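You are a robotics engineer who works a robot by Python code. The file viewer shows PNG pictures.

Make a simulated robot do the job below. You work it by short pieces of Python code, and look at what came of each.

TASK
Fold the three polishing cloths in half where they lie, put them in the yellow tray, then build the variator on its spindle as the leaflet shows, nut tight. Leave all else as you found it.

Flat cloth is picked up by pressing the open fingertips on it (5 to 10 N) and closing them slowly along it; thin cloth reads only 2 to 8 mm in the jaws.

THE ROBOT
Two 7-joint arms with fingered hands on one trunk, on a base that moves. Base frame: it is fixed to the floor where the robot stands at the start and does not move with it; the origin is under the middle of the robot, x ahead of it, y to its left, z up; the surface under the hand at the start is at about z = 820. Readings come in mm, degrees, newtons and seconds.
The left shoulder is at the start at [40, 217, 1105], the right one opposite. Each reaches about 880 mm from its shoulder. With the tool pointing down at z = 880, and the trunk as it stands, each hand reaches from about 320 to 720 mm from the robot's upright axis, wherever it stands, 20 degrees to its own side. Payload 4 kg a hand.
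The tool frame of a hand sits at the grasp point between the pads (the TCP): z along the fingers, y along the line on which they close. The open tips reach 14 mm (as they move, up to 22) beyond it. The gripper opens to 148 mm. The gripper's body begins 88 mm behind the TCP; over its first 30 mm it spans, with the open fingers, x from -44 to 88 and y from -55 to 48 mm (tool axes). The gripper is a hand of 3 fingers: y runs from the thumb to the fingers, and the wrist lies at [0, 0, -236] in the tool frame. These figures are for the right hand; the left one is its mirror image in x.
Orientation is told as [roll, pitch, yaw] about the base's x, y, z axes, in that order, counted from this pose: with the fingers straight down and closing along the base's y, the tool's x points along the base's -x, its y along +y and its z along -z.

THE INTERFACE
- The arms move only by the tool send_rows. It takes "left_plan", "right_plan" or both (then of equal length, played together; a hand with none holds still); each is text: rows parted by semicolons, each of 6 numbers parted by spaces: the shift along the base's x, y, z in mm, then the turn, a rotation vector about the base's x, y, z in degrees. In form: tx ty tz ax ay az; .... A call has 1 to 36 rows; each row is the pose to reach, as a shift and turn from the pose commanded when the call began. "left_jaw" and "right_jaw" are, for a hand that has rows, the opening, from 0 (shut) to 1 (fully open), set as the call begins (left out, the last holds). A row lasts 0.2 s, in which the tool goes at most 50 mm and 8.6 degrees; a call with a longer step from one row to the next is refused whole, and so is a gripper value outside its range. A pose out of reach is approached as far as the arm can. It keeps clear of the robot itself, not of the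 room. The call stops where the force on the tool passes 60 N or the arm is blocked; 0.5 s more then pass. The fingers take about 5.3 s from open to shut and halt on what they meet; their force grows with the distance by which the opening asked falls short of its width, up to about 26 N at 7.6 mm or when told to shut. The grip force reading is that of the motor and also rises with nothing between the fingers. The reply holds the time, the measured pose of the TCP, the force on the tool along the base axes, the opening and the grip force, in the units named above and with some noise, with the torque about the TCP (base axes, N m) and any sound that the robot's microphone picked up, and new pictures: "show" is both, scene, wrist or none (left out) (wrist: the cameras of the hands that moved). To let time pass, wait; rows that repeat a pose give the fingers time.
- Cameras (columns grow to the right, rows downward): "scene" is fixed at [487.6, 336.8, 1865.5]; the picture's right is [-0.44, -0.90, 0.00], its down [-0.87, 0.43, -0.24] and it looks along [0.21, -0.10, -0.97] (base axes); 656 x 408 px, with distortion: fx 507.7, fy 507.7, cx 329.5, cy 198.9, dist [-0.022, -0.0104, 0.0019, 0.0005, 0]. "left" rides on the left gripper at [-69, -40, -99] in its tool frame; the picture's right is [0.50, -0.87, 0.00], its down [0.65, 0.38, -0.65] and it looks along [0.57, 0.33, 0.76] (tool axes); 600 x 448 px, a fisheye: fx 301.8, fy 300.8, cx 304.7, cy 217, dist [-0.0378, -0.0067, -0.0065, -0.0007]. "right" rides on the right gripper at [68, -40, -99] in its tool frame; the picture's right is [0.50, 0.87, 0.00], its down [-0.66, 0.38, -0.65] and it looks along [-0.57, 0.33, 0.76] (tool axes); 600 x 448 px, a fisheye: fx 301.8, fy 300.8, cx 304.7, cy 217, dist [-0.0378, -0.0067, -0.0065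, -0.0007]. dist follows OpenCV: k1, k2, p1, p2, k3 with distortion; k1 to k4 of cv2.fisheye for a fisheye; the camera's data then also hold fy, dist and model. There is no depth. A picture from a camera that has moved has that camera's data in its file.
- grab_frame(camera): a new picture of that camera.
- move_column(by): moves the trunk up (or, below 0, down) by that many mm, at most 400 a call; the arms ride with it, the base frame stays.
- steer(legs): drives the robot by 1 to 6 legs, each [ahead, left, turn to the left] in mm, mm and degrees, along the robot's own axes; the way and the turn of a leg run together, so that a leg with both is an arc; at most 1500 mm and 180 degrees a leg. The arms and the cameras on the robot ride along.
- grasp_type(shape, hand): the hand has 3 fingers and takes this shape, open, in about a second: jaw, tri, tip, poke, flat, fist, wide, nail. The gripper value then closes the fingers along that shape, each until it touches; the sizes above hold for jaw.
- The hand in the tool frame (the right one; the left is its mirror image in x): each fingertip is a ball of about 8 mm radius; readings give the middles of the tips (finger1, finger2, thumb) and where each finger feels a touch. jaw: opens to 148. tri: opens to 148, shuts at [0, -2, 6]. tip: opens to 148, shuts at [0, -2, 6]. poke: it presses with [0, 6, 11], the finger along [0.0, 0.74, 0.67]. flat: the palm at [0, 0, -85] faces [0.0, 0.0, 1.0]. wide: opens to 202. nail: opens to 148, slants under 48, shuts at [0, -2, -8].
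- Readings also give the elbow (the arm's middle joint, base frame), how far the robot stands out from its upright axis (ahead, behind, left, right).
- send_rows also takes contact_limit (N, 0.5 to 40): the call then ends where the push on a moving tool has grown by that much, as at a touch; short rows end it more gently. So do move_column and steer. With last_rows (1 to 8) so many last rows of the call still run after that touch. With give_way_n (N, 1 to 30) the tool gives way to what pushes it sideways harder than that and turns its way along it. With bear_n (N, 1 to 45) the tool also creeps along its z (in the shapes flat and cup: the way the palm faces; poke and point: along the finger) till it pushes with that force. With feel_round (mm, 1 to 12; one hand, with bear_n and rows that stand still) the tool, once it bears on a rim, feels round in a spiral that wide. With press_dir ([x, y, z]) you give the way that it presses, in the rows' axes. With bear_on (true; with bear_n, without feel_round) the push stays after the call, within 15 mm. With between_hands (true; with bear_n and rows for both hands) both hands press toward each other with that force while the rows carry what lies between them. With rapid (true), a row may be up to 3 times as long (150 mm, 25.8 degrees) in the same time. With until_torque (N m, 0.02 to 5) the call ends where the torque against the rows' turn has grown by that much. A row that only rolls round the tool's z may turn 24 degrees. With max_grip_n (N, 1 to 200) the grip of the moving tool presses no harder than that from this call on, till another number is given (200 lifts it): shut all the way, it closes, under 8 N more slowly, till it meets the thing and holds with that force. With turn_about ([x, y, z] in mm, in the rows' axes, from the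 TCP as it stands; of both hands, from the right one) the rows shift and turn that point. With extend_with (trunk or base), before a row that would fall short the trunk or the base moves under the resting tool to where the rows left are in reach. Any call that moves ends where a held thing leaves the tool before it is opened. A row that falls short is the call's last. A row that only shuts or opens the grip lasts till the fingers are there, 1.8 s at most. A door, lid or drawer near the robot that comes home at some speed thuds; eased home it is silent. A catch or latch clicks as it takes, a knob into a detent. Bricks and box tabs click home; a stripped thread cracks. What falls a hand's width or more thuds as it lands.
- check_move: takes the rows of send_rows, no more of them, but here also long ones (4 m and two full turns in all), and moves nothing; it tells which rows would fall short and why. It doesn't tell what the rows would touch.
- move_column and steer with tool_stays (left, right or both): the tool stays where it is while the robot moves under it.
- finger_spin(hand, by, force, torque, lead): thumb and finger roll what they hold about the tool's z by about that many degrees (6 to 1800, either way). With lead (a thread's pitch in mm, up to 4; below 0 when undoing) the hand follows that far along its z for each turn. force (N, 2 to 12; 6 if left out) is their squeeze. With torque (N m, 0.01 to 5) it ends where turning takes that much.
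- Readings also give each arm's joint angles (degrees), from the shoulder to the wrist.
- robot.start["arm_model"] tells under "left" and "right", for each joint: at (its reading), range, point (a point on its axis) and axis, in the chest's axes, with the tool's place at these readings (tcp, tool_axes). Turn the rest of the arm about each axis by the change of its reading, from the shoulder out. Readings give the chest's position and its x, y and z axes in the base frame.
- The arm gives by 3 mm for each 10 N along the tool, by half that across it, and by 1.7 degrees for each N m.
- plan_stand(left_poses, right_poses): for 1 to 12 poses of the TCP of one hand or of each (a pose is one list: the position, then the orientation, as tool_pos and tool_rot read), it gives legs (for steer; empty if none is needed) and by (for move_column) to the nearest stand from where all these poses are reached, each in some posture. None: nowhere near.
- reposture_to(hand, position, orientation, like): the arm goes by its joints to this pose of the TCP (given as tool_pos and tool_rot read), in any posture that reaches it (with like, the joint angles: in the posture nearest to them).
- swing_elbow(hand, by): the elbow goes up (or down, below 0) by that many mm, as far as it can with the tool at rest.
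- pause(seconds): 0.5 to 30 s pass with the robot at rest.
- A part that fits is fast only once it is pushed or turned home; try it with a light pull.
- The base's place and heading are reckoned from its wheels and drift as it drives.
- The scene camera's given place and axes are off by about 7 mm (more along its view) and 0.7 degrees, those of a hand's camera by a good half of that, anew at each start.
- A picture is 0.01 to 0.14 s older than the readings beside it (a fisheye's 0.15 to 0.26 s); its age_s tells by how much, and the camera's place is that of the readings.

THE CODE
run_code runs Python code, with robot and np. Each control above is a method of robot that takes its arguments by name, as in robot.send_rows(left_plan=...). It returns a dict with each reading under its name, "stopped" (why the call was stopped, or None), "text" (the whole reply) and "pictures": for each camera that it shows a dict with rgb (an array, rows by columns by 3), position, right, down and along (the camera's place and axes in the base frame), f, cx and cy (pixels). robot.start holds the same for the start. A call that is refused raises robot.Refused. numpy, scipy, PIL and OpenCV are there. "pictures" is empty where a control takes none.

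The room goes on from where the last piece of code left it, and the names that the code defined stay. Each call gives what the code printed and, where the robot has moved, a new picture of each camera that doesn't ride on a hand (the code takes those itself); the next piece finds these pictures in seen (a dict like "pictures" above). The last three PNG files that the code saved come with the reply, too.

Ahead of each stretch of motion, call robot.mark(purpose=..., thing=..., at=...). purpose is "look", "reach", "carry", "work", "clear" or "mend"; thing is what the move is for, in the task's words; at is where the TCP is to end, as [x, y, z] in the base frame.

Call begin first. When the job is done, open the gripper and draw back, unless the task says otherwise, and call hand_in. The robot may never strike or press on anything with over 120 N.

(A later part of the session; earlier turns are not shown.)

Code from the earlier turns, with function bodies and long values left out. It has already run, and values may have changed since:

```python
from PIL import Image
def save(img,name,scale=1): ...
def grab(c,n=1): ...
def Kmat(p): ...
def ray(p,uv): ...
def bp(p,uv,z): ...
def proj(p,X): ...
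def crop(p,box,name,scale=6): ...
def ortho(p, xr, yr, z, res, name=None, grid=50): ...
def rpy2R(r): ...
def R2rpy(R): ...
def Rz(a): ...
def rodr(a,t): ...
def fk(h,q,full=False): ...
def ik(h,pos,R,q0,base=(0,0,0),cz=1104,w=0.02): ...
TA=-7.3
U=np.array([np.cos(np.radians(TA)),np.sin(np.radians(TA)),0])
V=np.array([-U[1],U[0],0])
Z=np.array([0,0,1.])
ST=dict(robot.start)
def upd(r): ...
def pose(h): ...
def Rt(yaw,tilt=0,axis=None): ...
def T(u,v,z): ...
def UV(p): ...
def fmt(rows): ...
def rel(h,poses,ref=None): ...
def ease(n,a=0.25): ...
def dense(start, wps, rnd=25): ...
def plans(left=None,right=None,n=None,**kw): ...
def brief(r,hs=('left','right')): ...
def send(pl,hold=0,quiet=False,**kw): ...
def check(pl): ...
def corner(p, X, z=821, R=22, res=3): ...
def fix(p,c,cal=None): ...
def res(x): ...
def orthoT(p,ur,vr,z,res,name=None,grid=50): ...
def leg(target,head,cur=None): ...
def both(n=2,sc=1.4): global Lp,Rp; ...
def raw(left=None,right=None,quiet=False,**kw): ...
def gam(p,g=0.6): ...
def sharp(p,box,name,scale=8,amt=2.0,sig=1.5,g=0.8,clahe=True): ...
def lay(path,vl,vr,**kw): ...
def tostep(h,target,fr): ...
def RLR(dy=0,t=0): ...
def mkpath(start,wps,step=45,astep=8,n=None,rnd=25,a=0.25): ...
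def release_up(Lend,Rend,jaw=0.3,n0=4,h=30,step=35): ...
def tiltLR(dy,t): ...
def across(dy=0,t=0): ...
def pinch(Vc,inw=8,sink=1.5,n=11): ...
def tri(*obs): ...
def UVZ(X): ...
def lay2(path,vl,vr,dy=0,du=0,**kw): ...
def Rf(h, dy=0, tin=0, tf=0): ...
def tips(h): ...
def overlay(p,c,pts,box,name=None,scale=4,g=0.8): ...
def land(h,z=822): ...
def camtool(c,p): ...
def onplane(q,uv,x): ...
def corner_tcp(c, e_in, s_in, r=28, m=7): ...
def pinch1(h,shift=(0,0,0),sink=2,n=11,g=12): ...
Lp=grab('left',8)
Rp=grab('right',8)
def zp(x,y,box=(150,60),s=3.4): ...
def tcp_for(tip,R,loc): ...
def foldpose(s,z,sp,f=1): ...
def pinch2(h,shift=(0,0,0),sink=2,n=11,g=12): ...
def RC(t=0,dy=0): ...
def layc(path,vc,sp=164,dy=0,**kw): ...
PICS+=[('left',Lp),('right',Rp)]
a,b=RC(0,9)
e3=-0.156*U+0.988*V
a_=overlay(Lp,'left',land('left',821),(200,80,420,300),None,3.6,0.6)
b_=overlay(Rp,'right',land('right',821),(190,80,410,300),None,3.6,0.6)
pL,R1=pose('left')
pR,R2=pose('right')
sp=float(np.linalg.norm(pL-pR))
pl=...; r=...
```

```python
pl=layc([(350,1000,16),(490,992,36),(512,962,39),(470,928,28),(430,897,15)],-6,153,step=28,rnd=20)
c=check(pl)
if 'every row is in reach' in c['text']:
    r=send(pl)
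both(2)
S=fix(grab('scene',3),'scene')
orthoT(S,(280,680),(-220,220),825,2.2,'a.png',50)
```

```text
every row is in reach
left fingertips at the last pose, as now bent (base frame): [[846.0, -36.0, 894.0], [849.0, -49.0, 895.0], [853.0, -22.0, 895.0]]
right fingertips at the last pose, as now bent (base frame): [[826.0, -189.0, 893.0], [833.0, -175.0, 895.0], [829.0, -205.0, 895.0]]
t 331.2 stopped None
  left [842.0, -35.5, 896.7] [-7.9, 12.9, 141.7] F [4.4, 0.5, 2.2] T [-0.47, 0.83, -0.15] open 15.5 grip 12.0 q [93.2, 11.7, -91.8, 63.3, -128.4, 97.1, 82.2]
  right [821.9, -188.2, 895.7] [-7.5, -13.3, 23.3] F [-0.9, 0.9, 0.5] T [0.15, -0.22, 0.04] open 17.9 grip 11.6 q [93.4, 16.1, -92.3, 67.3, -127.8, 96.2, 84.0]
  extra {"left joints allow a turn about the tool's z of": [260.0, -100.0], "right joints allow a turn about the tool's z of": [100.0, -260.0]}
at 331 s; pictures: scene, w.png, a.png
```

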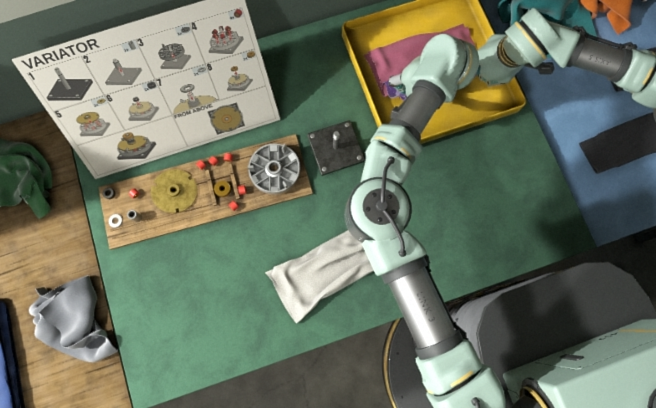

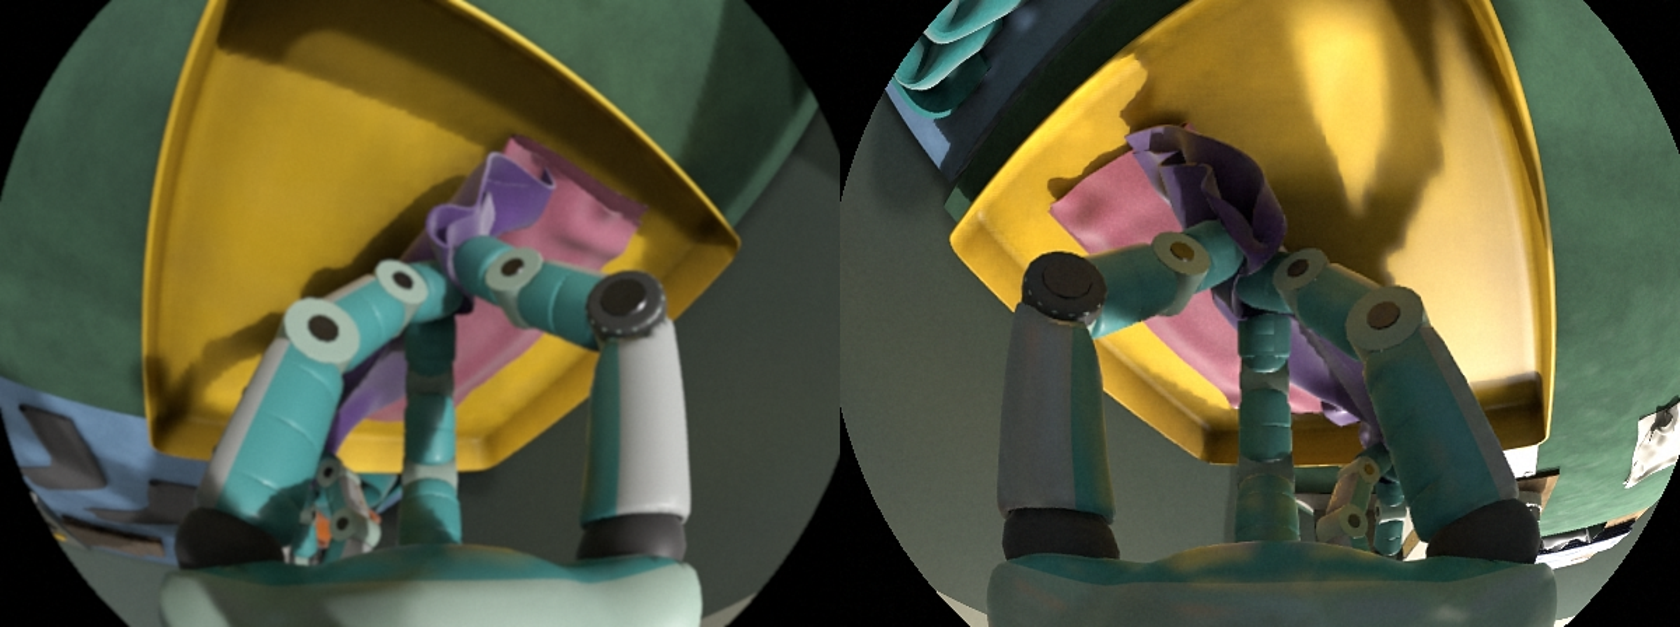

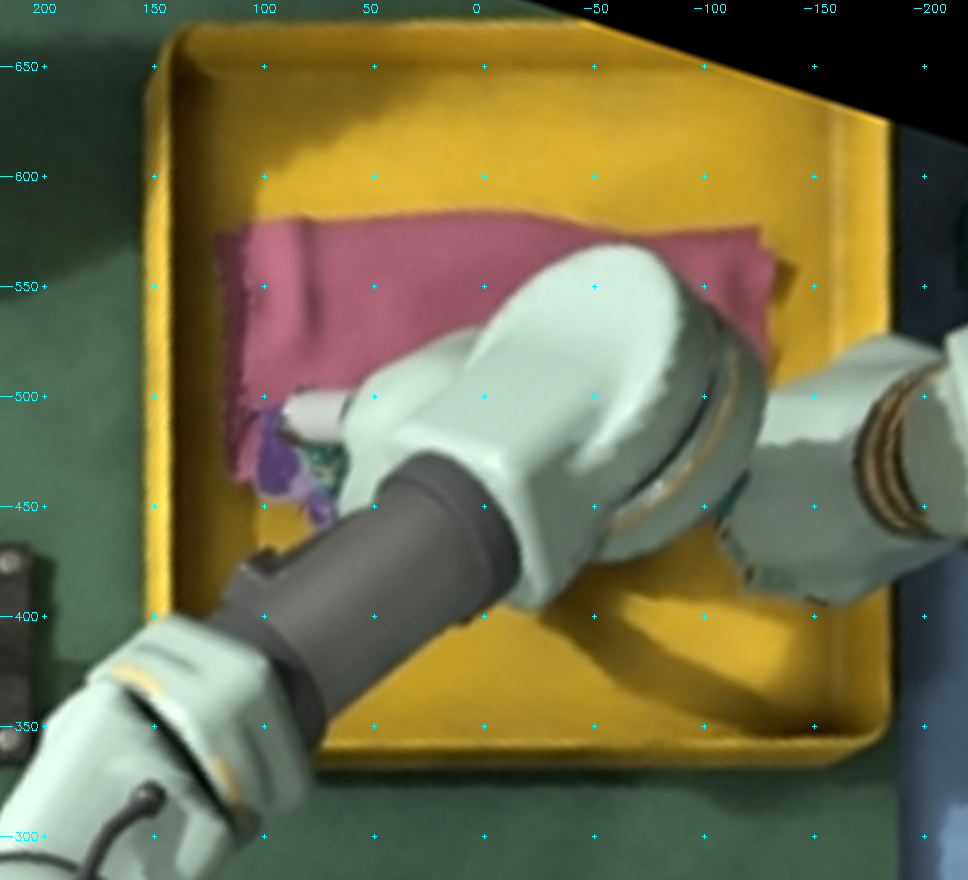

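```python
pl=layc([(395,885,5),(370,874,0),(366,866,0)],-6,153,step=16,rnd=10)
r=send(pl,hold=1)
both(3)
Lf=fix(Lp,'left');Rf_=fix(Rp,'right')
orthoT(Lf,(330,530),(-30,170),826,3.5,'a.png',20)
orthoT(Rf_,(330,530),(-180,20),826,3.5,'b.png',20)
```

```text
t 333.3 stopped None
  left [777.3, -27.9, 865.7] [0.4, 0.2, 142.9] F [4.5, 0.7, 2.0] T [-0.5, 0.76, -0.02] open 15.5 grip 11.7 q [91.6, 12.5, -93.2, 65.1, -121.0, 106.1, 78.4]
  right [757.9, -180.3, 866.5] [-0.2, 0.1, 22.9] F [-0.3, 1.3, 1.0] T [0.05, -0.13, 0.0] open 16.4 grip 11.5 q [92.3, 16.2, -94.5, 68.2, -120.3, 105.6, 78.9]
  extra {"left joints allow a turn about the tool's z of": [250.0, -110.0], "right joints allow a turn about the tool's z of": [110.0, -250.0]}
at 333 s; pictures: scene, w.png, a.png, b.png
```

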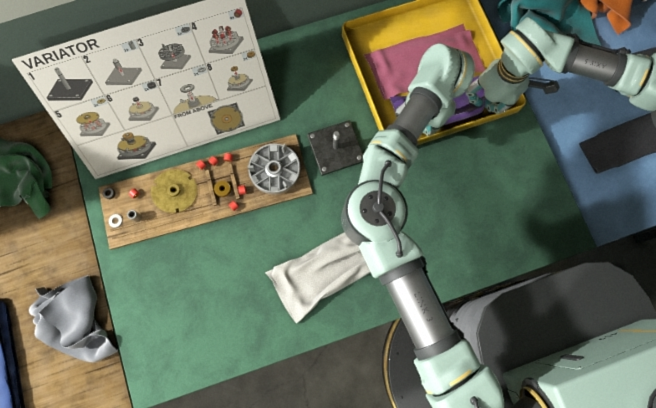

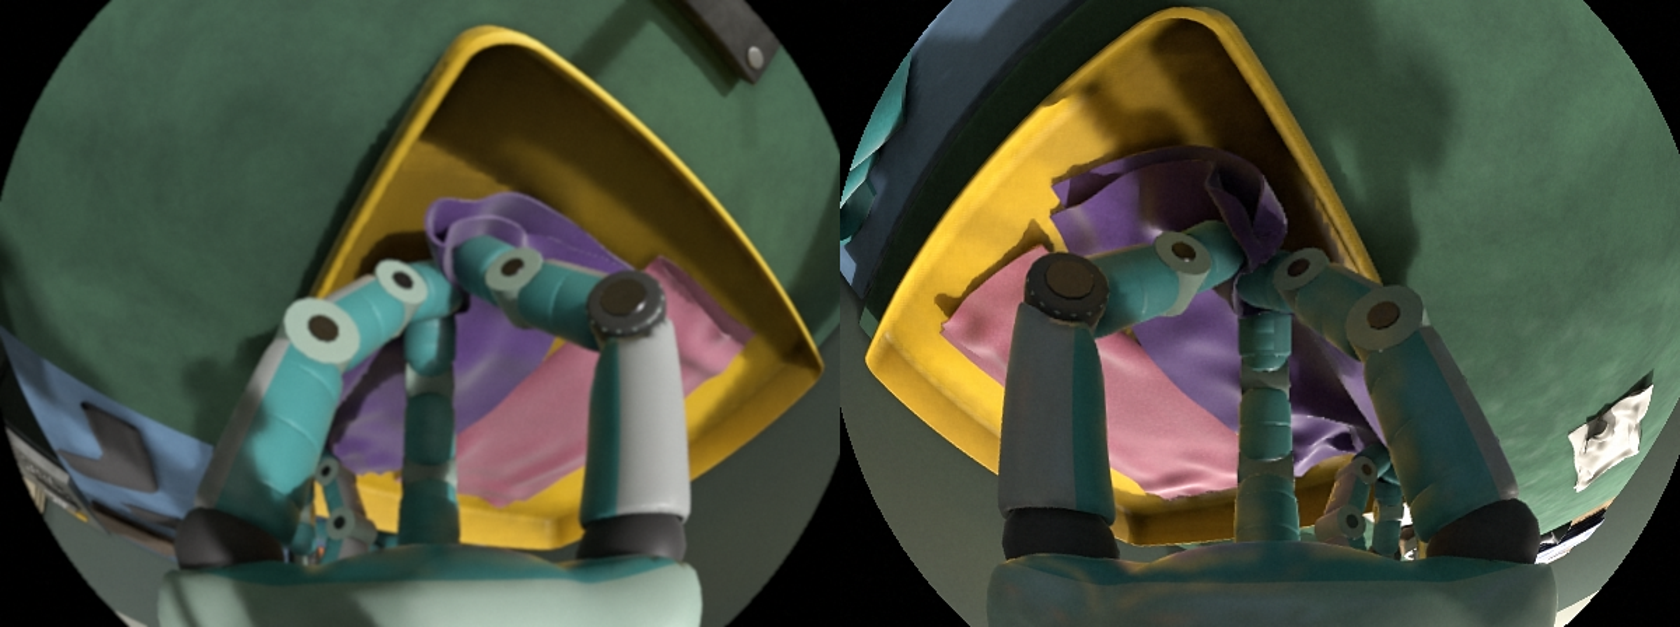

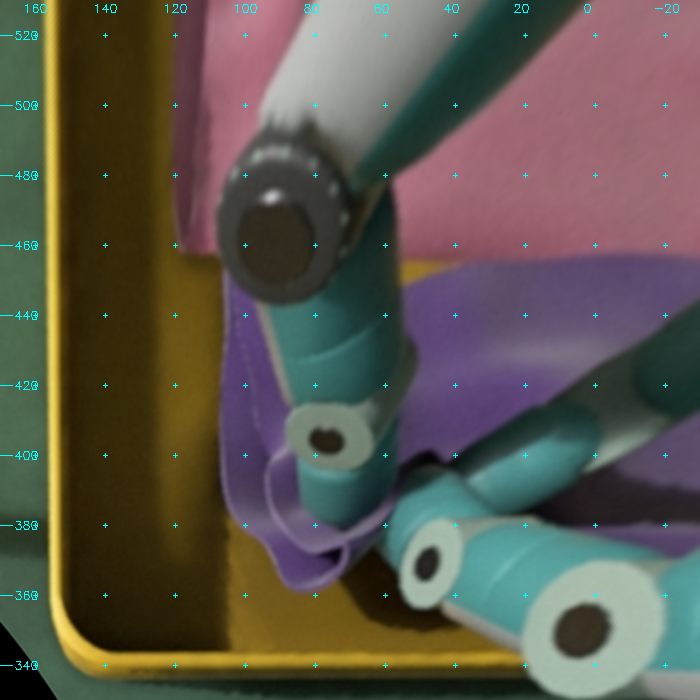

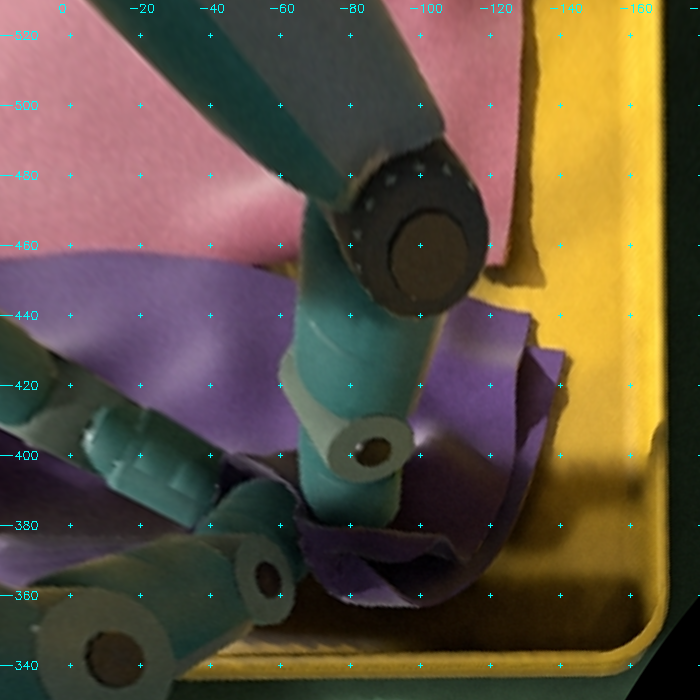

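```python
robot.mark(purpose='clear',thing='purple polishing cloth',at=list(map(float,T(374,-86,920))))
f=np.minimum(1,np.linspace(0.25,2,8))
r=raw(left=[(U*9+V*2)*t for t in f],right=[(U*9-V*2)*t for t in f],left_jaw=0.2,right_jaw=0.2)
both(2)
```

```text
t 335.3 stopped None
  left [786.9, -27.5, 865.8] [0.4, 0.2, 142.9] F [4.1, 2.0, 1.8] T [-0.46, 0.67, -0.04] open 28.6 grip 0.1 q [91.6, 11.4, -93.5, 61.4, -120.6, 106.0, 75.9]
  right [766.5, -183.8, 866.3] [-0.2, 0.2, 22.9] F [-1.0, -0.3, 2.3] T [0.01, -0.23, 0.02] open 29.5 grip 0.0 q [92.4, 15.3, -94.8, 64.9, -119.9, 105.6, 76.5]
  extra {'left_mean force': [4.17, 2.43, 1.89], 'right_mean force': [-1.08, -0.07, 1.85], 'right_touch': [[28.9, 17.6, 6.4], None, None], "left joints allow a turn about the tool's z of": [250.0, -110.0], "right joints allow a turn about the tool's z of": [110.0, -250.0]}
at 335 s; pictures: scene, w.png
```

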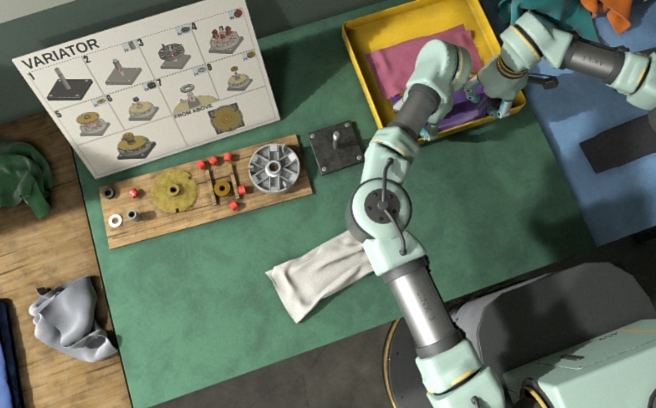

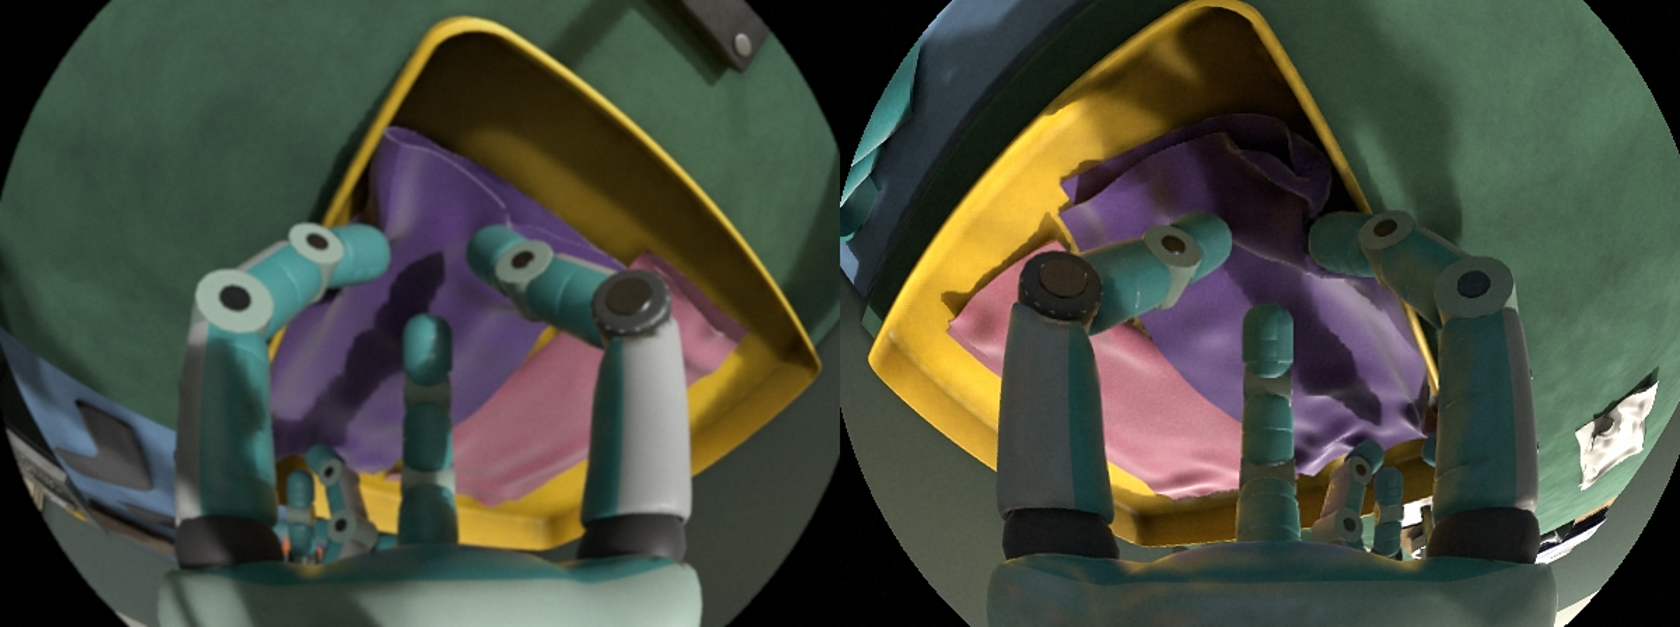

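```python
pL,R1=pose('left'); pR,R2=pose('right')
a,b=RC(0,12)
pl=plans(left=[(pL+Z*40+U*2,R1),(T(300,78,930),RC(0,4)[0]),(T(115,88,905),a)],right=[(pR+Z*40+U*2,R2),(T(310,-82,930),RC(0,4)[1]),(T(150,-72,905),b)],step=40,rnd=25)
r=send(pl)
robot.mark(purpose='reach',thing='white polishing cloth',at=list(map(float,T(128,252,836))))
lg=leg(T(-246,330,0),TA); print(lg)
r=upd(robot.steer(legs=[lg])); brief(r)
print(ST['robot x, y, heading'], UV(np.r_[ST['robot x, y, heading'][:2],0]),UVZ(pose('left')[0]),UVZ(pose('right')[0]))
both(4)
S=fix(grab('scene',6),'scene')
orthoT(S,(280,680),(-220,220),828,2.2,'o.png',50)
Lf=fix(Lp,'left');Rf_=fix(Rp,'right')
a_=orthoT(Lf,(30,230),(320,520),822,3.5,'a.png',20)
b_=orthoT(Rf_,(60,260),(170,370),822,3.5,'b.png',20)
save(np.hstack([np.array(Image.open('a.png')),np.array(Image.open('b.png'))]),'a.png')
import os; os.remove('b.png')
```

```text
t 338.6 stopped None
  left [530.5, 20.6, 905.7] [-0.2, -0.1, 154.5] F [4.8, 2.9, 2.6] T [-0.6, 0.78, -0.02] open 28.6 grip 0.0 q [91.0, 27.3, -82.8, 129.7, -124.1, 117.6, 134.3]
  right [544.4, -141.9, 905.1] [0.1, -0.3, 34.4] F [-0.7, -0.3, 1.0] T [0.06, -0.14, 0.01] open 29.0 grip 0.0 q [94.4, 27.4, -87.5, 123.2, -121.0, 111.4, 108.6]
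  extra {"left joints allow a turn about the tool's z of": [320.0, -70.0], "right joints allow a turn about the tool's z of": [100.0, -290.0]}
[-7.2, 328.4, -0.8]
t 341.2 stopped None
  left [565.7, 350.6, 904.9] [-0.2, -0.1, 153.7] F [4.9, 3.2, 1.9] T [-0.65, 0.8, -0.04] open 28.6 grip 0.1 q [90.9, 27.4, -82.9, 129.8, -124.2, 117.5, 134.3]
  right [577.2, 187.5, 905.2] [0.1, -0.3, 33.6] F [-1.2, -0.2, 0.6] T [0.02, -0.19, 0.03] open 29.0 grip 0.1 q [94.4, 27.4, -87.5, 123.2, -121.0, 111.4, 108.6]
[206.9, 313.1, -7.5] [-243.56096878  336.85181749] [107.6 419.6 904.9] [139.7 259.3 905.2]
at 341 s; pictures: scene, w.png, o.png, a.png
```

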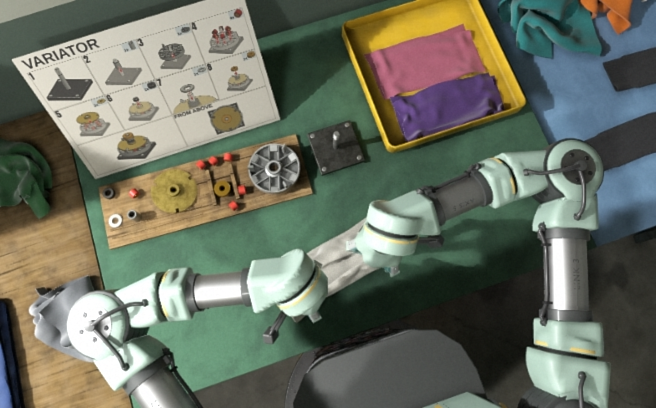

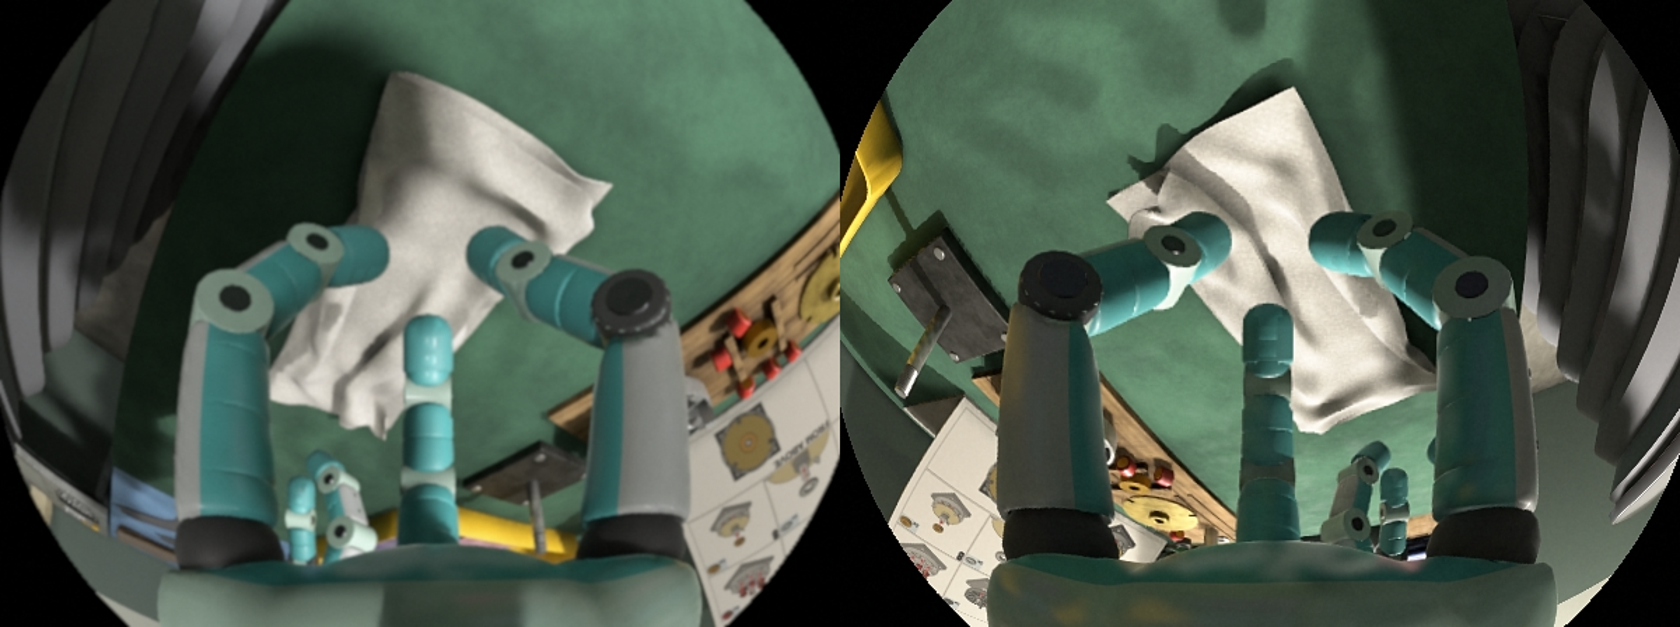

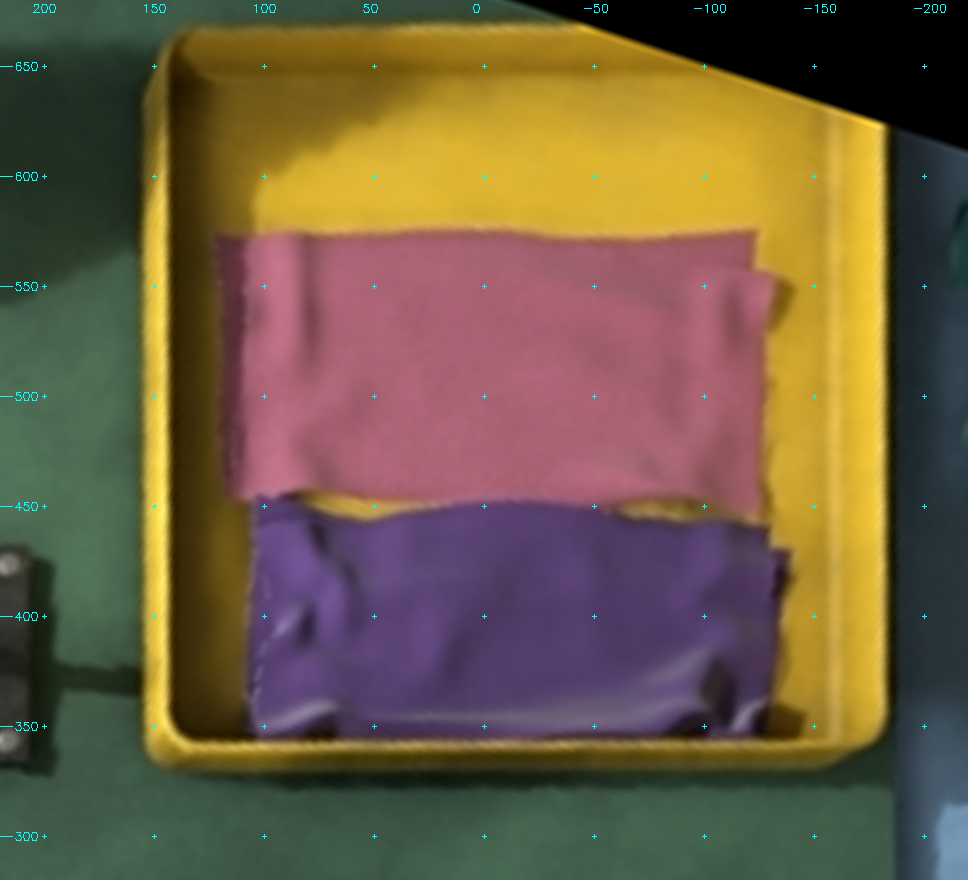

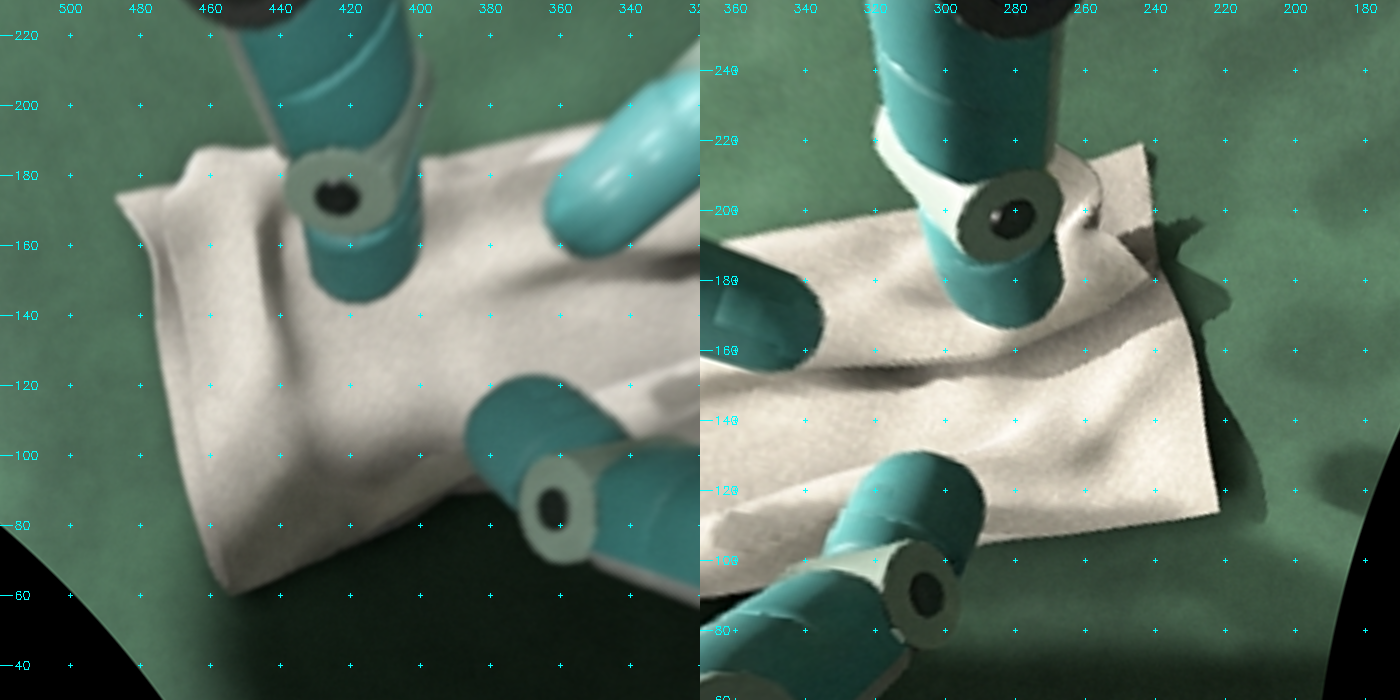

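```python
a=RC(0,20)[0]; b=RC(0,8)[1]
pL,R1=pose('left'); pR,R2=pose('right')
pl=plans(left=[(T(93,426,878),a),(T(90.5,427,860),a),(T(90.5,427,834),a)],right=[(T(129,257,878),b),(T(126,257,860),b),(T(126,257,834),b)],step=14,rnd=8)
r=send(pl,hold=1,left_jaw=0.27,right_jaw=0.27)
e3=-0.22*U+0.975*V
robot.mark(purpose='work',thing='white polishing cloth',at=list(map(float,T(126,262,834))))
if not r['stopped']:
    r=pinch2('left',shift=-5*e3,sink=0.5)
    r=pinch2('right',shift=6*e3,sink=0.5)
both(3)
a_=overlay(Lp,'left',land('left',821),(200,80,420,300),None,3.6,0.9); b_=overlay(Rp,'right',land('right',821),(190,80,410,300),None,3.6,0.9)
save(np.hstack([a_,b_]),'a.png')
```

```text
t 343.1 stopped None
  left [549.3, 359.3, 836.2] [-0.3, 0.0, 162.4] F [5.1, 3.0, 8.9] T [-0.39, 0.7, -0.02] open 39.3 grip 0.0 q [81.8, 28.6, -87.8, 133.7, -134.8, 115.3, 146.4]
  right [563.3, 186.4, 836.1] [0.0, -0.4, 30.9] F [-0.7, -0.7, 6.4] T [-0.14, -0.29, 0.01] open 40.6 grip 0.0 q [86.2, 27.7, -92.2, 126.1, -129.9, 107.6, 115.8]
  extra {"left joints allow a turn about the tool's z of": [350.0, -50.0], "right joints allow a turn about the tool's z of": [80.0, -300.0]}
t 345.8 stopped None
  left [550.4, 354.1, 834.9] [0.0, 0.1, 162.5] F [6.5, 1.8, 6.4] T [-0.44, 0.76, -0.03] open 18.6 grip 12.9 q [81.6, 27.9, -87.7, 133.1, -135.1, 115.1, 146.6]
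  extra {'left_mean force': [6.02, 2.57, 7.51], 'right_mean force': [-1.64, -0.59, 6.61], "left joints allow a turn about the tool's z of": [350.0, -50.0]}
[[-2.0, -1.1, 4.6], [11.8, 4.8, 5.4], [1.0, -19.6, 4.1]]
t 348.7 stopped None
  right [562.5, 193.1, 834.9] [0.0, -0.2, 30.8] F [-0.6, 1.6, 4.6] T [0.05, -0.18, 0.01] open 18.2 grip 12.1 q [86.0, 26.5, -92.1, 125.8, -130.0, 107.8, 116.6]
  extra {'left_mean force': [6.47, 1.17, 6.38], 'right_mean force': [-1.42, -0.17, 5.04], "right joints allow a turn about the tool's z of": [80.0, -300.0]}
[[-0.6, 0.5, 3.2], [-15.3, 7.7, 3.6], [0.3, -15.9, 3.6]]
at 349 s; pictures: scene, w.png, a.png
```

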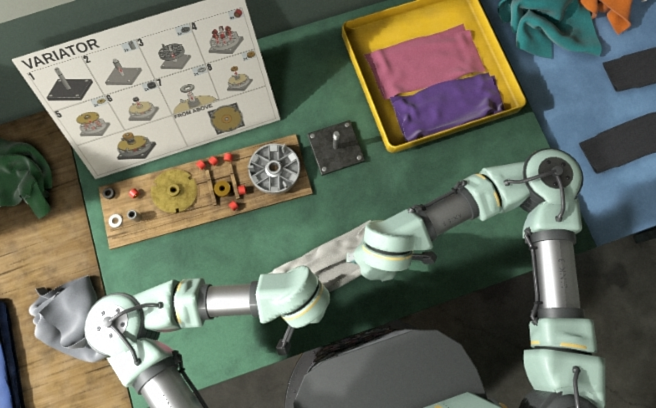

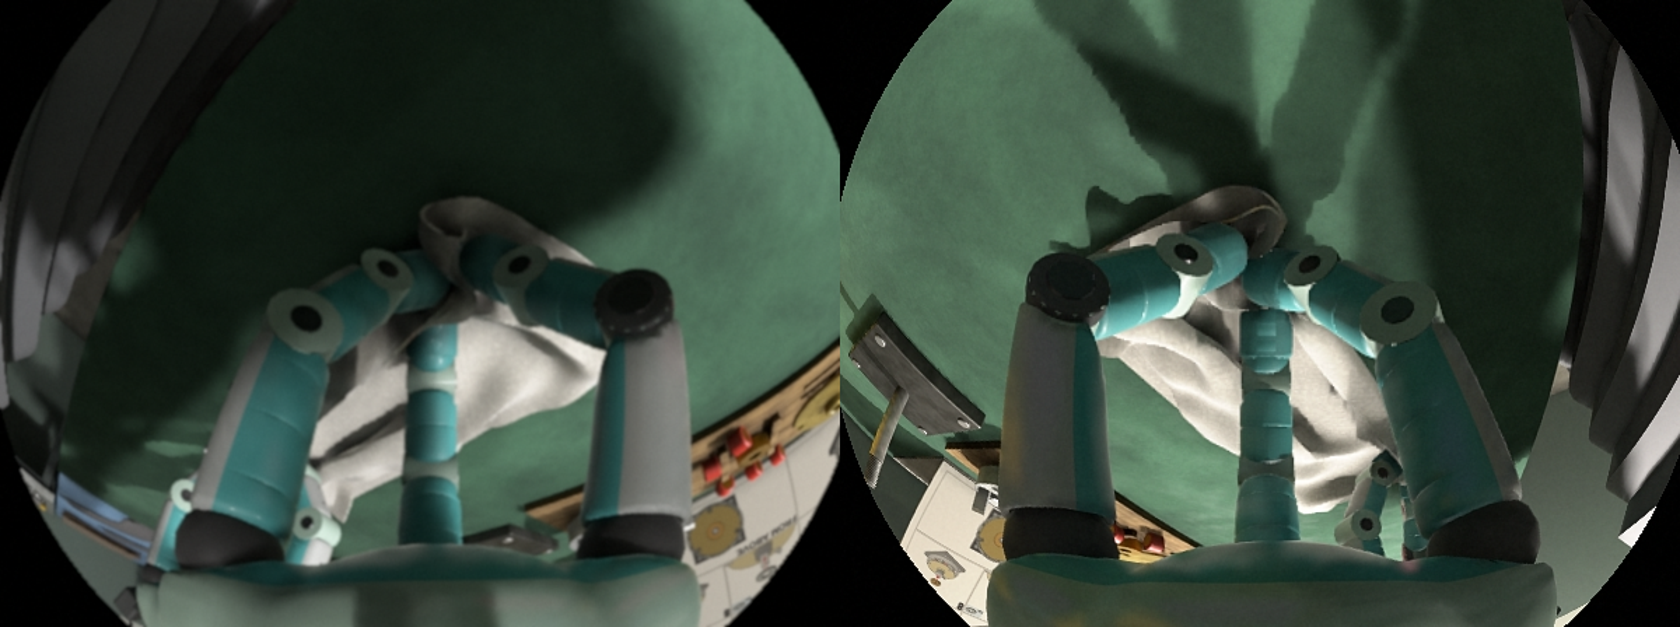

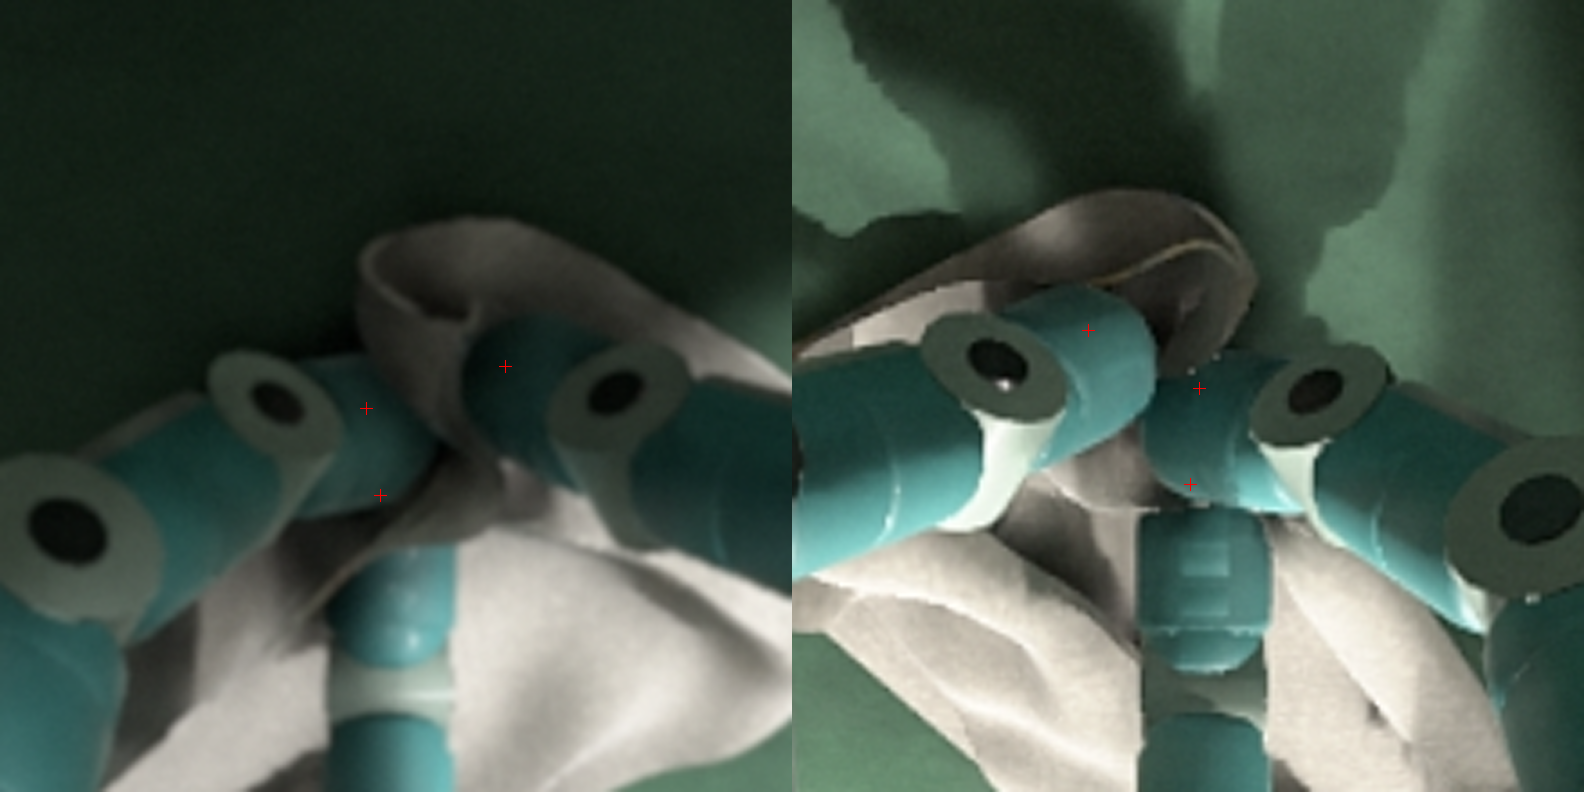

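```python
robot.mark(purpose='carry',thing='white polishing cloth',at=list(map(float,T(505,-85,856))))
r=raw(left=[Z*z for z in (2,5,10,18)],right=[Z*z for z in (2,5,10,18)])
pL,R1=pose('left'); pR,R2=pose('right'); sp=float(np.linalg.norm(pL-pR)); print(sp)
def layw(path,vc,sp=160,**kw):
    L=[];R=[]
    for u,z,t,dy in path:
        e=np.array([-np.sin(np.radians(dy)),np.cos(np.radians(dy))]); c=np.array([u,vc])
        L.append((T(*(c+e*sp/2),z),RC(t,dy+6)[0])); R.append((T(*(c-e*sp/2),z),RC(t,dy-3)[1]))
    return plans(left=L,right=R,**kw)
if not r['stopped']:
    pl=layw([(128,905,0,11),(165,960,4,6),(210,1000,8,0)],340,160,step=30)
    r=send(pl)
both(2)
```

```text
t 350.1 stopped None
  left [550.2, 354.3, 851.1] [0.1, -0.1, 162.5] F [4.6, 0.1, 1.6] T [-0.53, 0.71, -0.04] open 17.4 grip 11.9 q [83.3, 27.8, -85.9, 133.4, -132.7, 116.4, 146.4]
  right [562.2, 193.0, 850.9] [0.0, -0.1, 30.7] F [-1.6, 2.6, 0.5] T [-0.03, -0.24, 0.0] open 16.7 grip 11.8 q [87.7, 26.5, -90.7, 126.1, -128.1, 109.1, 116.3]
  extra {"left joints allow a turn about the tool's z of": [340.0, -50.0], "right joints allow a turn about the tool's z of": [80.0, -300.0]}
161.7458809367336
t 352.3 stopped None
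  left [667.3, 337.9, 1000.1] [-3.3, 7.3, 148.6] F [4.3, 0.0, 2.5] T [-0.46, 0.8, -0.08] open 17.2 grip 11.8 q [104.8, 27.0, -84.0, 111.3, -121.5, 118.6, 111.2]
  right [647.1, 178.7, 1000.6] [-3.6, -7.1, 20.0] F [-1.2, 2.0, -0.3] T [0.0, -0.26, -0.01] open 16.5 grip 11.9 q [105.4, 25.9, -84.9, 110.5, -120.4, 117.3, 108.6]
  extra {"left joints allow a turn about the tool's z of": [290.0, -90.0], "right joints allow a turn about the tool's z of": [90.0, -280.0]}
at 352 s; pictures: scene, w.png
```

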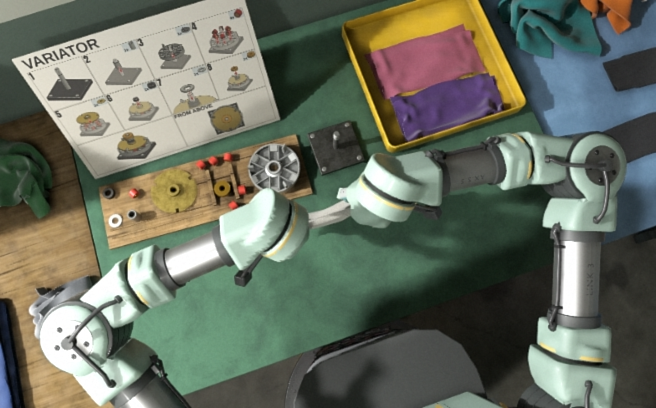

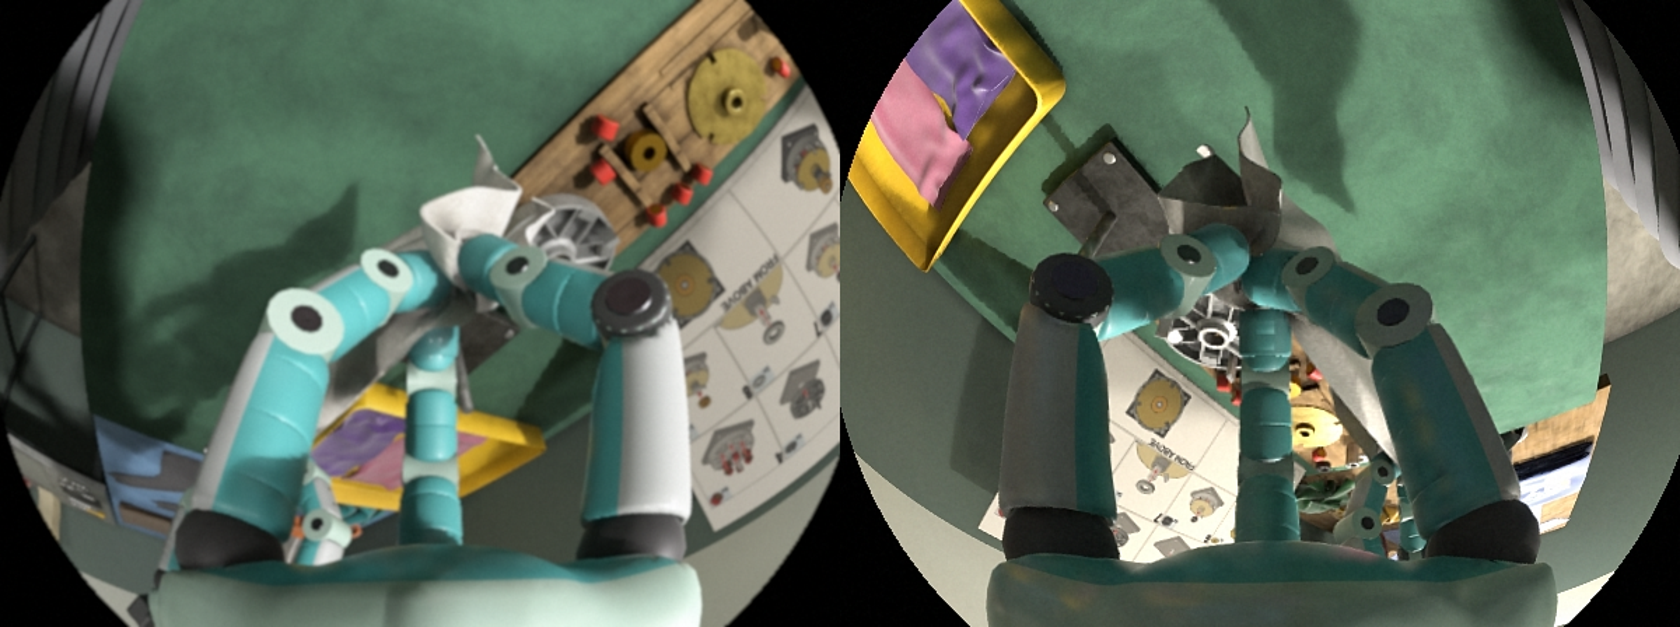

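```python
both(6); PICS+=[('left',Lp),('right',Rp)]
lg=leg(T(-241,0,0),TA); print(lg)
r=upd(robot.steer(legs=[lg])); brief(r)
print(ST['robot x, y, heading'], UV(np.r_[ST['robot x, y, heading'][:2],0]),UVZ(pose('left')[0]),UVZ(pose('right')[0]))
pl=layw([(330,1003,18,0),(490,1000,36,0),(604,975,51,0),(602,950,51,0),(560,918,45,0)],-4,158,step=30,rnd=18)
c=check(pl)
both(2)
Lf=fix(Lp,'left');Rf_=fix(Rp,'right')
b=orthoT(Rf_,(280,680),(-220,220),861,1.8,'b.png',50)
```

```text
[3.1, -336.7, 0.2]
t 355.8 stopped None
  left [624.7, 1.3, 1000.5] [-3.4, 7.4, 148.6] F [4.3, 0.7, 2.3] T [-0.57, 0.81, -0.08] open 17.2 grip 11.8 q [104.8, 27.0, -84.0, 111.3, -121.5, 118.6, 111.3]
  right [604.4, -157.9, 1000.4] [-3.6, -7.2, 20.0] F [-0.9, 2.0, 0.5] T [0.01, -0.17, -0.01] open 16.5 grip 12.5 q [105.4, 26.0, -84.9, 110.6, -120.4, 117.2, 108.6]
[164.7, -20.5, -7.5] [-243.03016083    0.59370496] [ 210.5   80.7 1000.5] [ 210.6  -79.8 1000.4]
every row is in reach
left fingertips at the last pose, as now bent (base frame): [[973.0, -46.0, 913.0], [979.0, -58.0, 921.0], [981.0, -31.0, 921.0]]
right fingertips at the last pose, as now bent (base frame): [[955.0, -204.0, 917.0], [962.0, -192.0, 922.0], [957.0, -220.0, 921.0]]
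at 356 s; pictures: scene, w.png, b.png
```

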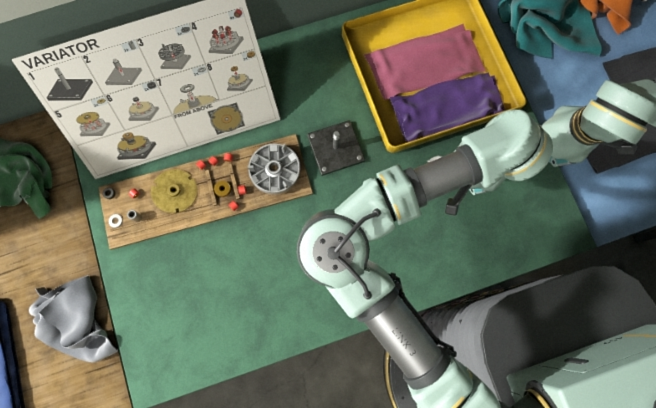

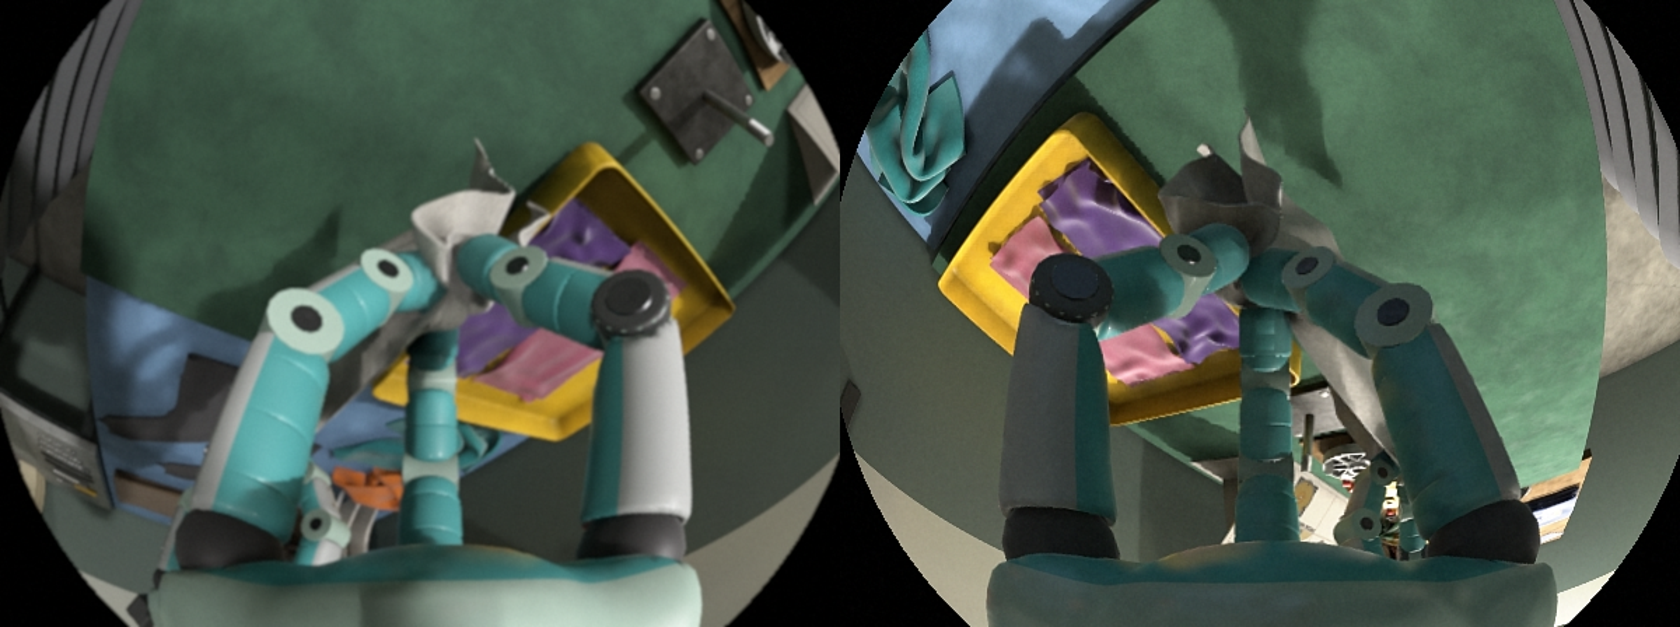

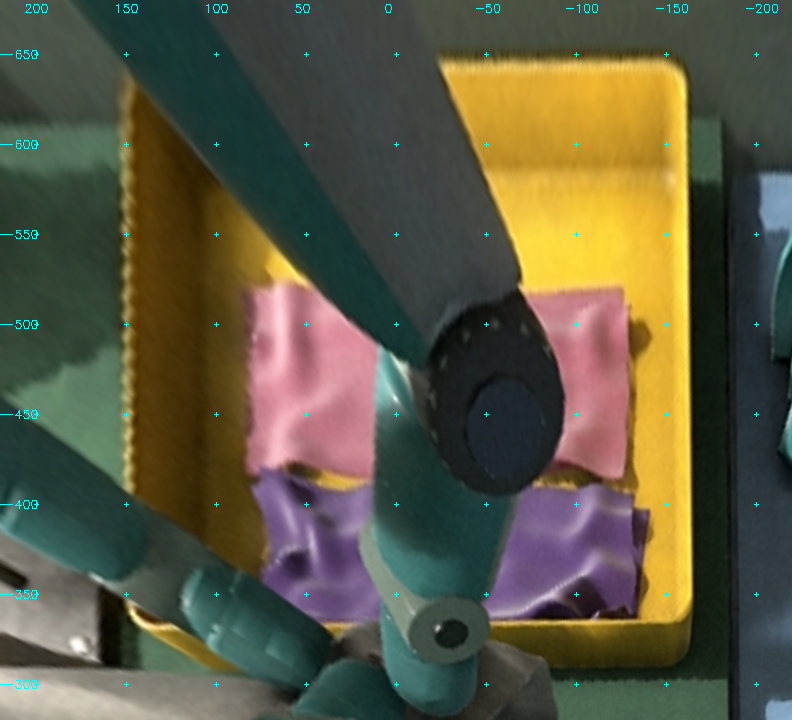

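```python
pl=layw([(330,1003,18,0),(480,998,34,0),(562,972,44,0),(560,950,44,0)],-4,158,step=30,rnd=18)
r=send(pl,hold=1)
both(2)
S=fix(grab('scene',2),'scene')
orthoT(S,(380,700),(-220,220),830,2.2,'a.png',50)
```

```text
t 360.8 stopped None
  left [970.8, -48.2, 949.8] [-21.4, 39.3, 140.9] F [3.6, 1.4, 2.8] T [-0.35, 0.75, -0.32] open 17.1 grip 12.0 q [90.4, 8.3, -86.1, 49.9, -144.3, 72.2, 95.1]
  right [951.4, -204.5, 949.7] [-23.7, -38.0, 28.2] F [-1.5, 0.6, 0.0] T [0.05, -0.26, 0.05] open 16.2 grip 11.6 q [90.7, 8.2, -87.0, 49.2, -142.8, 71.3, 91.6]
  extra {"left joints allow a turn about the tool's z of": [280.0, -90.0], "right joints allow a turn about the tool's z of": [90.0, -270.0]}
at 361 s; pictures: scene, w.png, a.png
```

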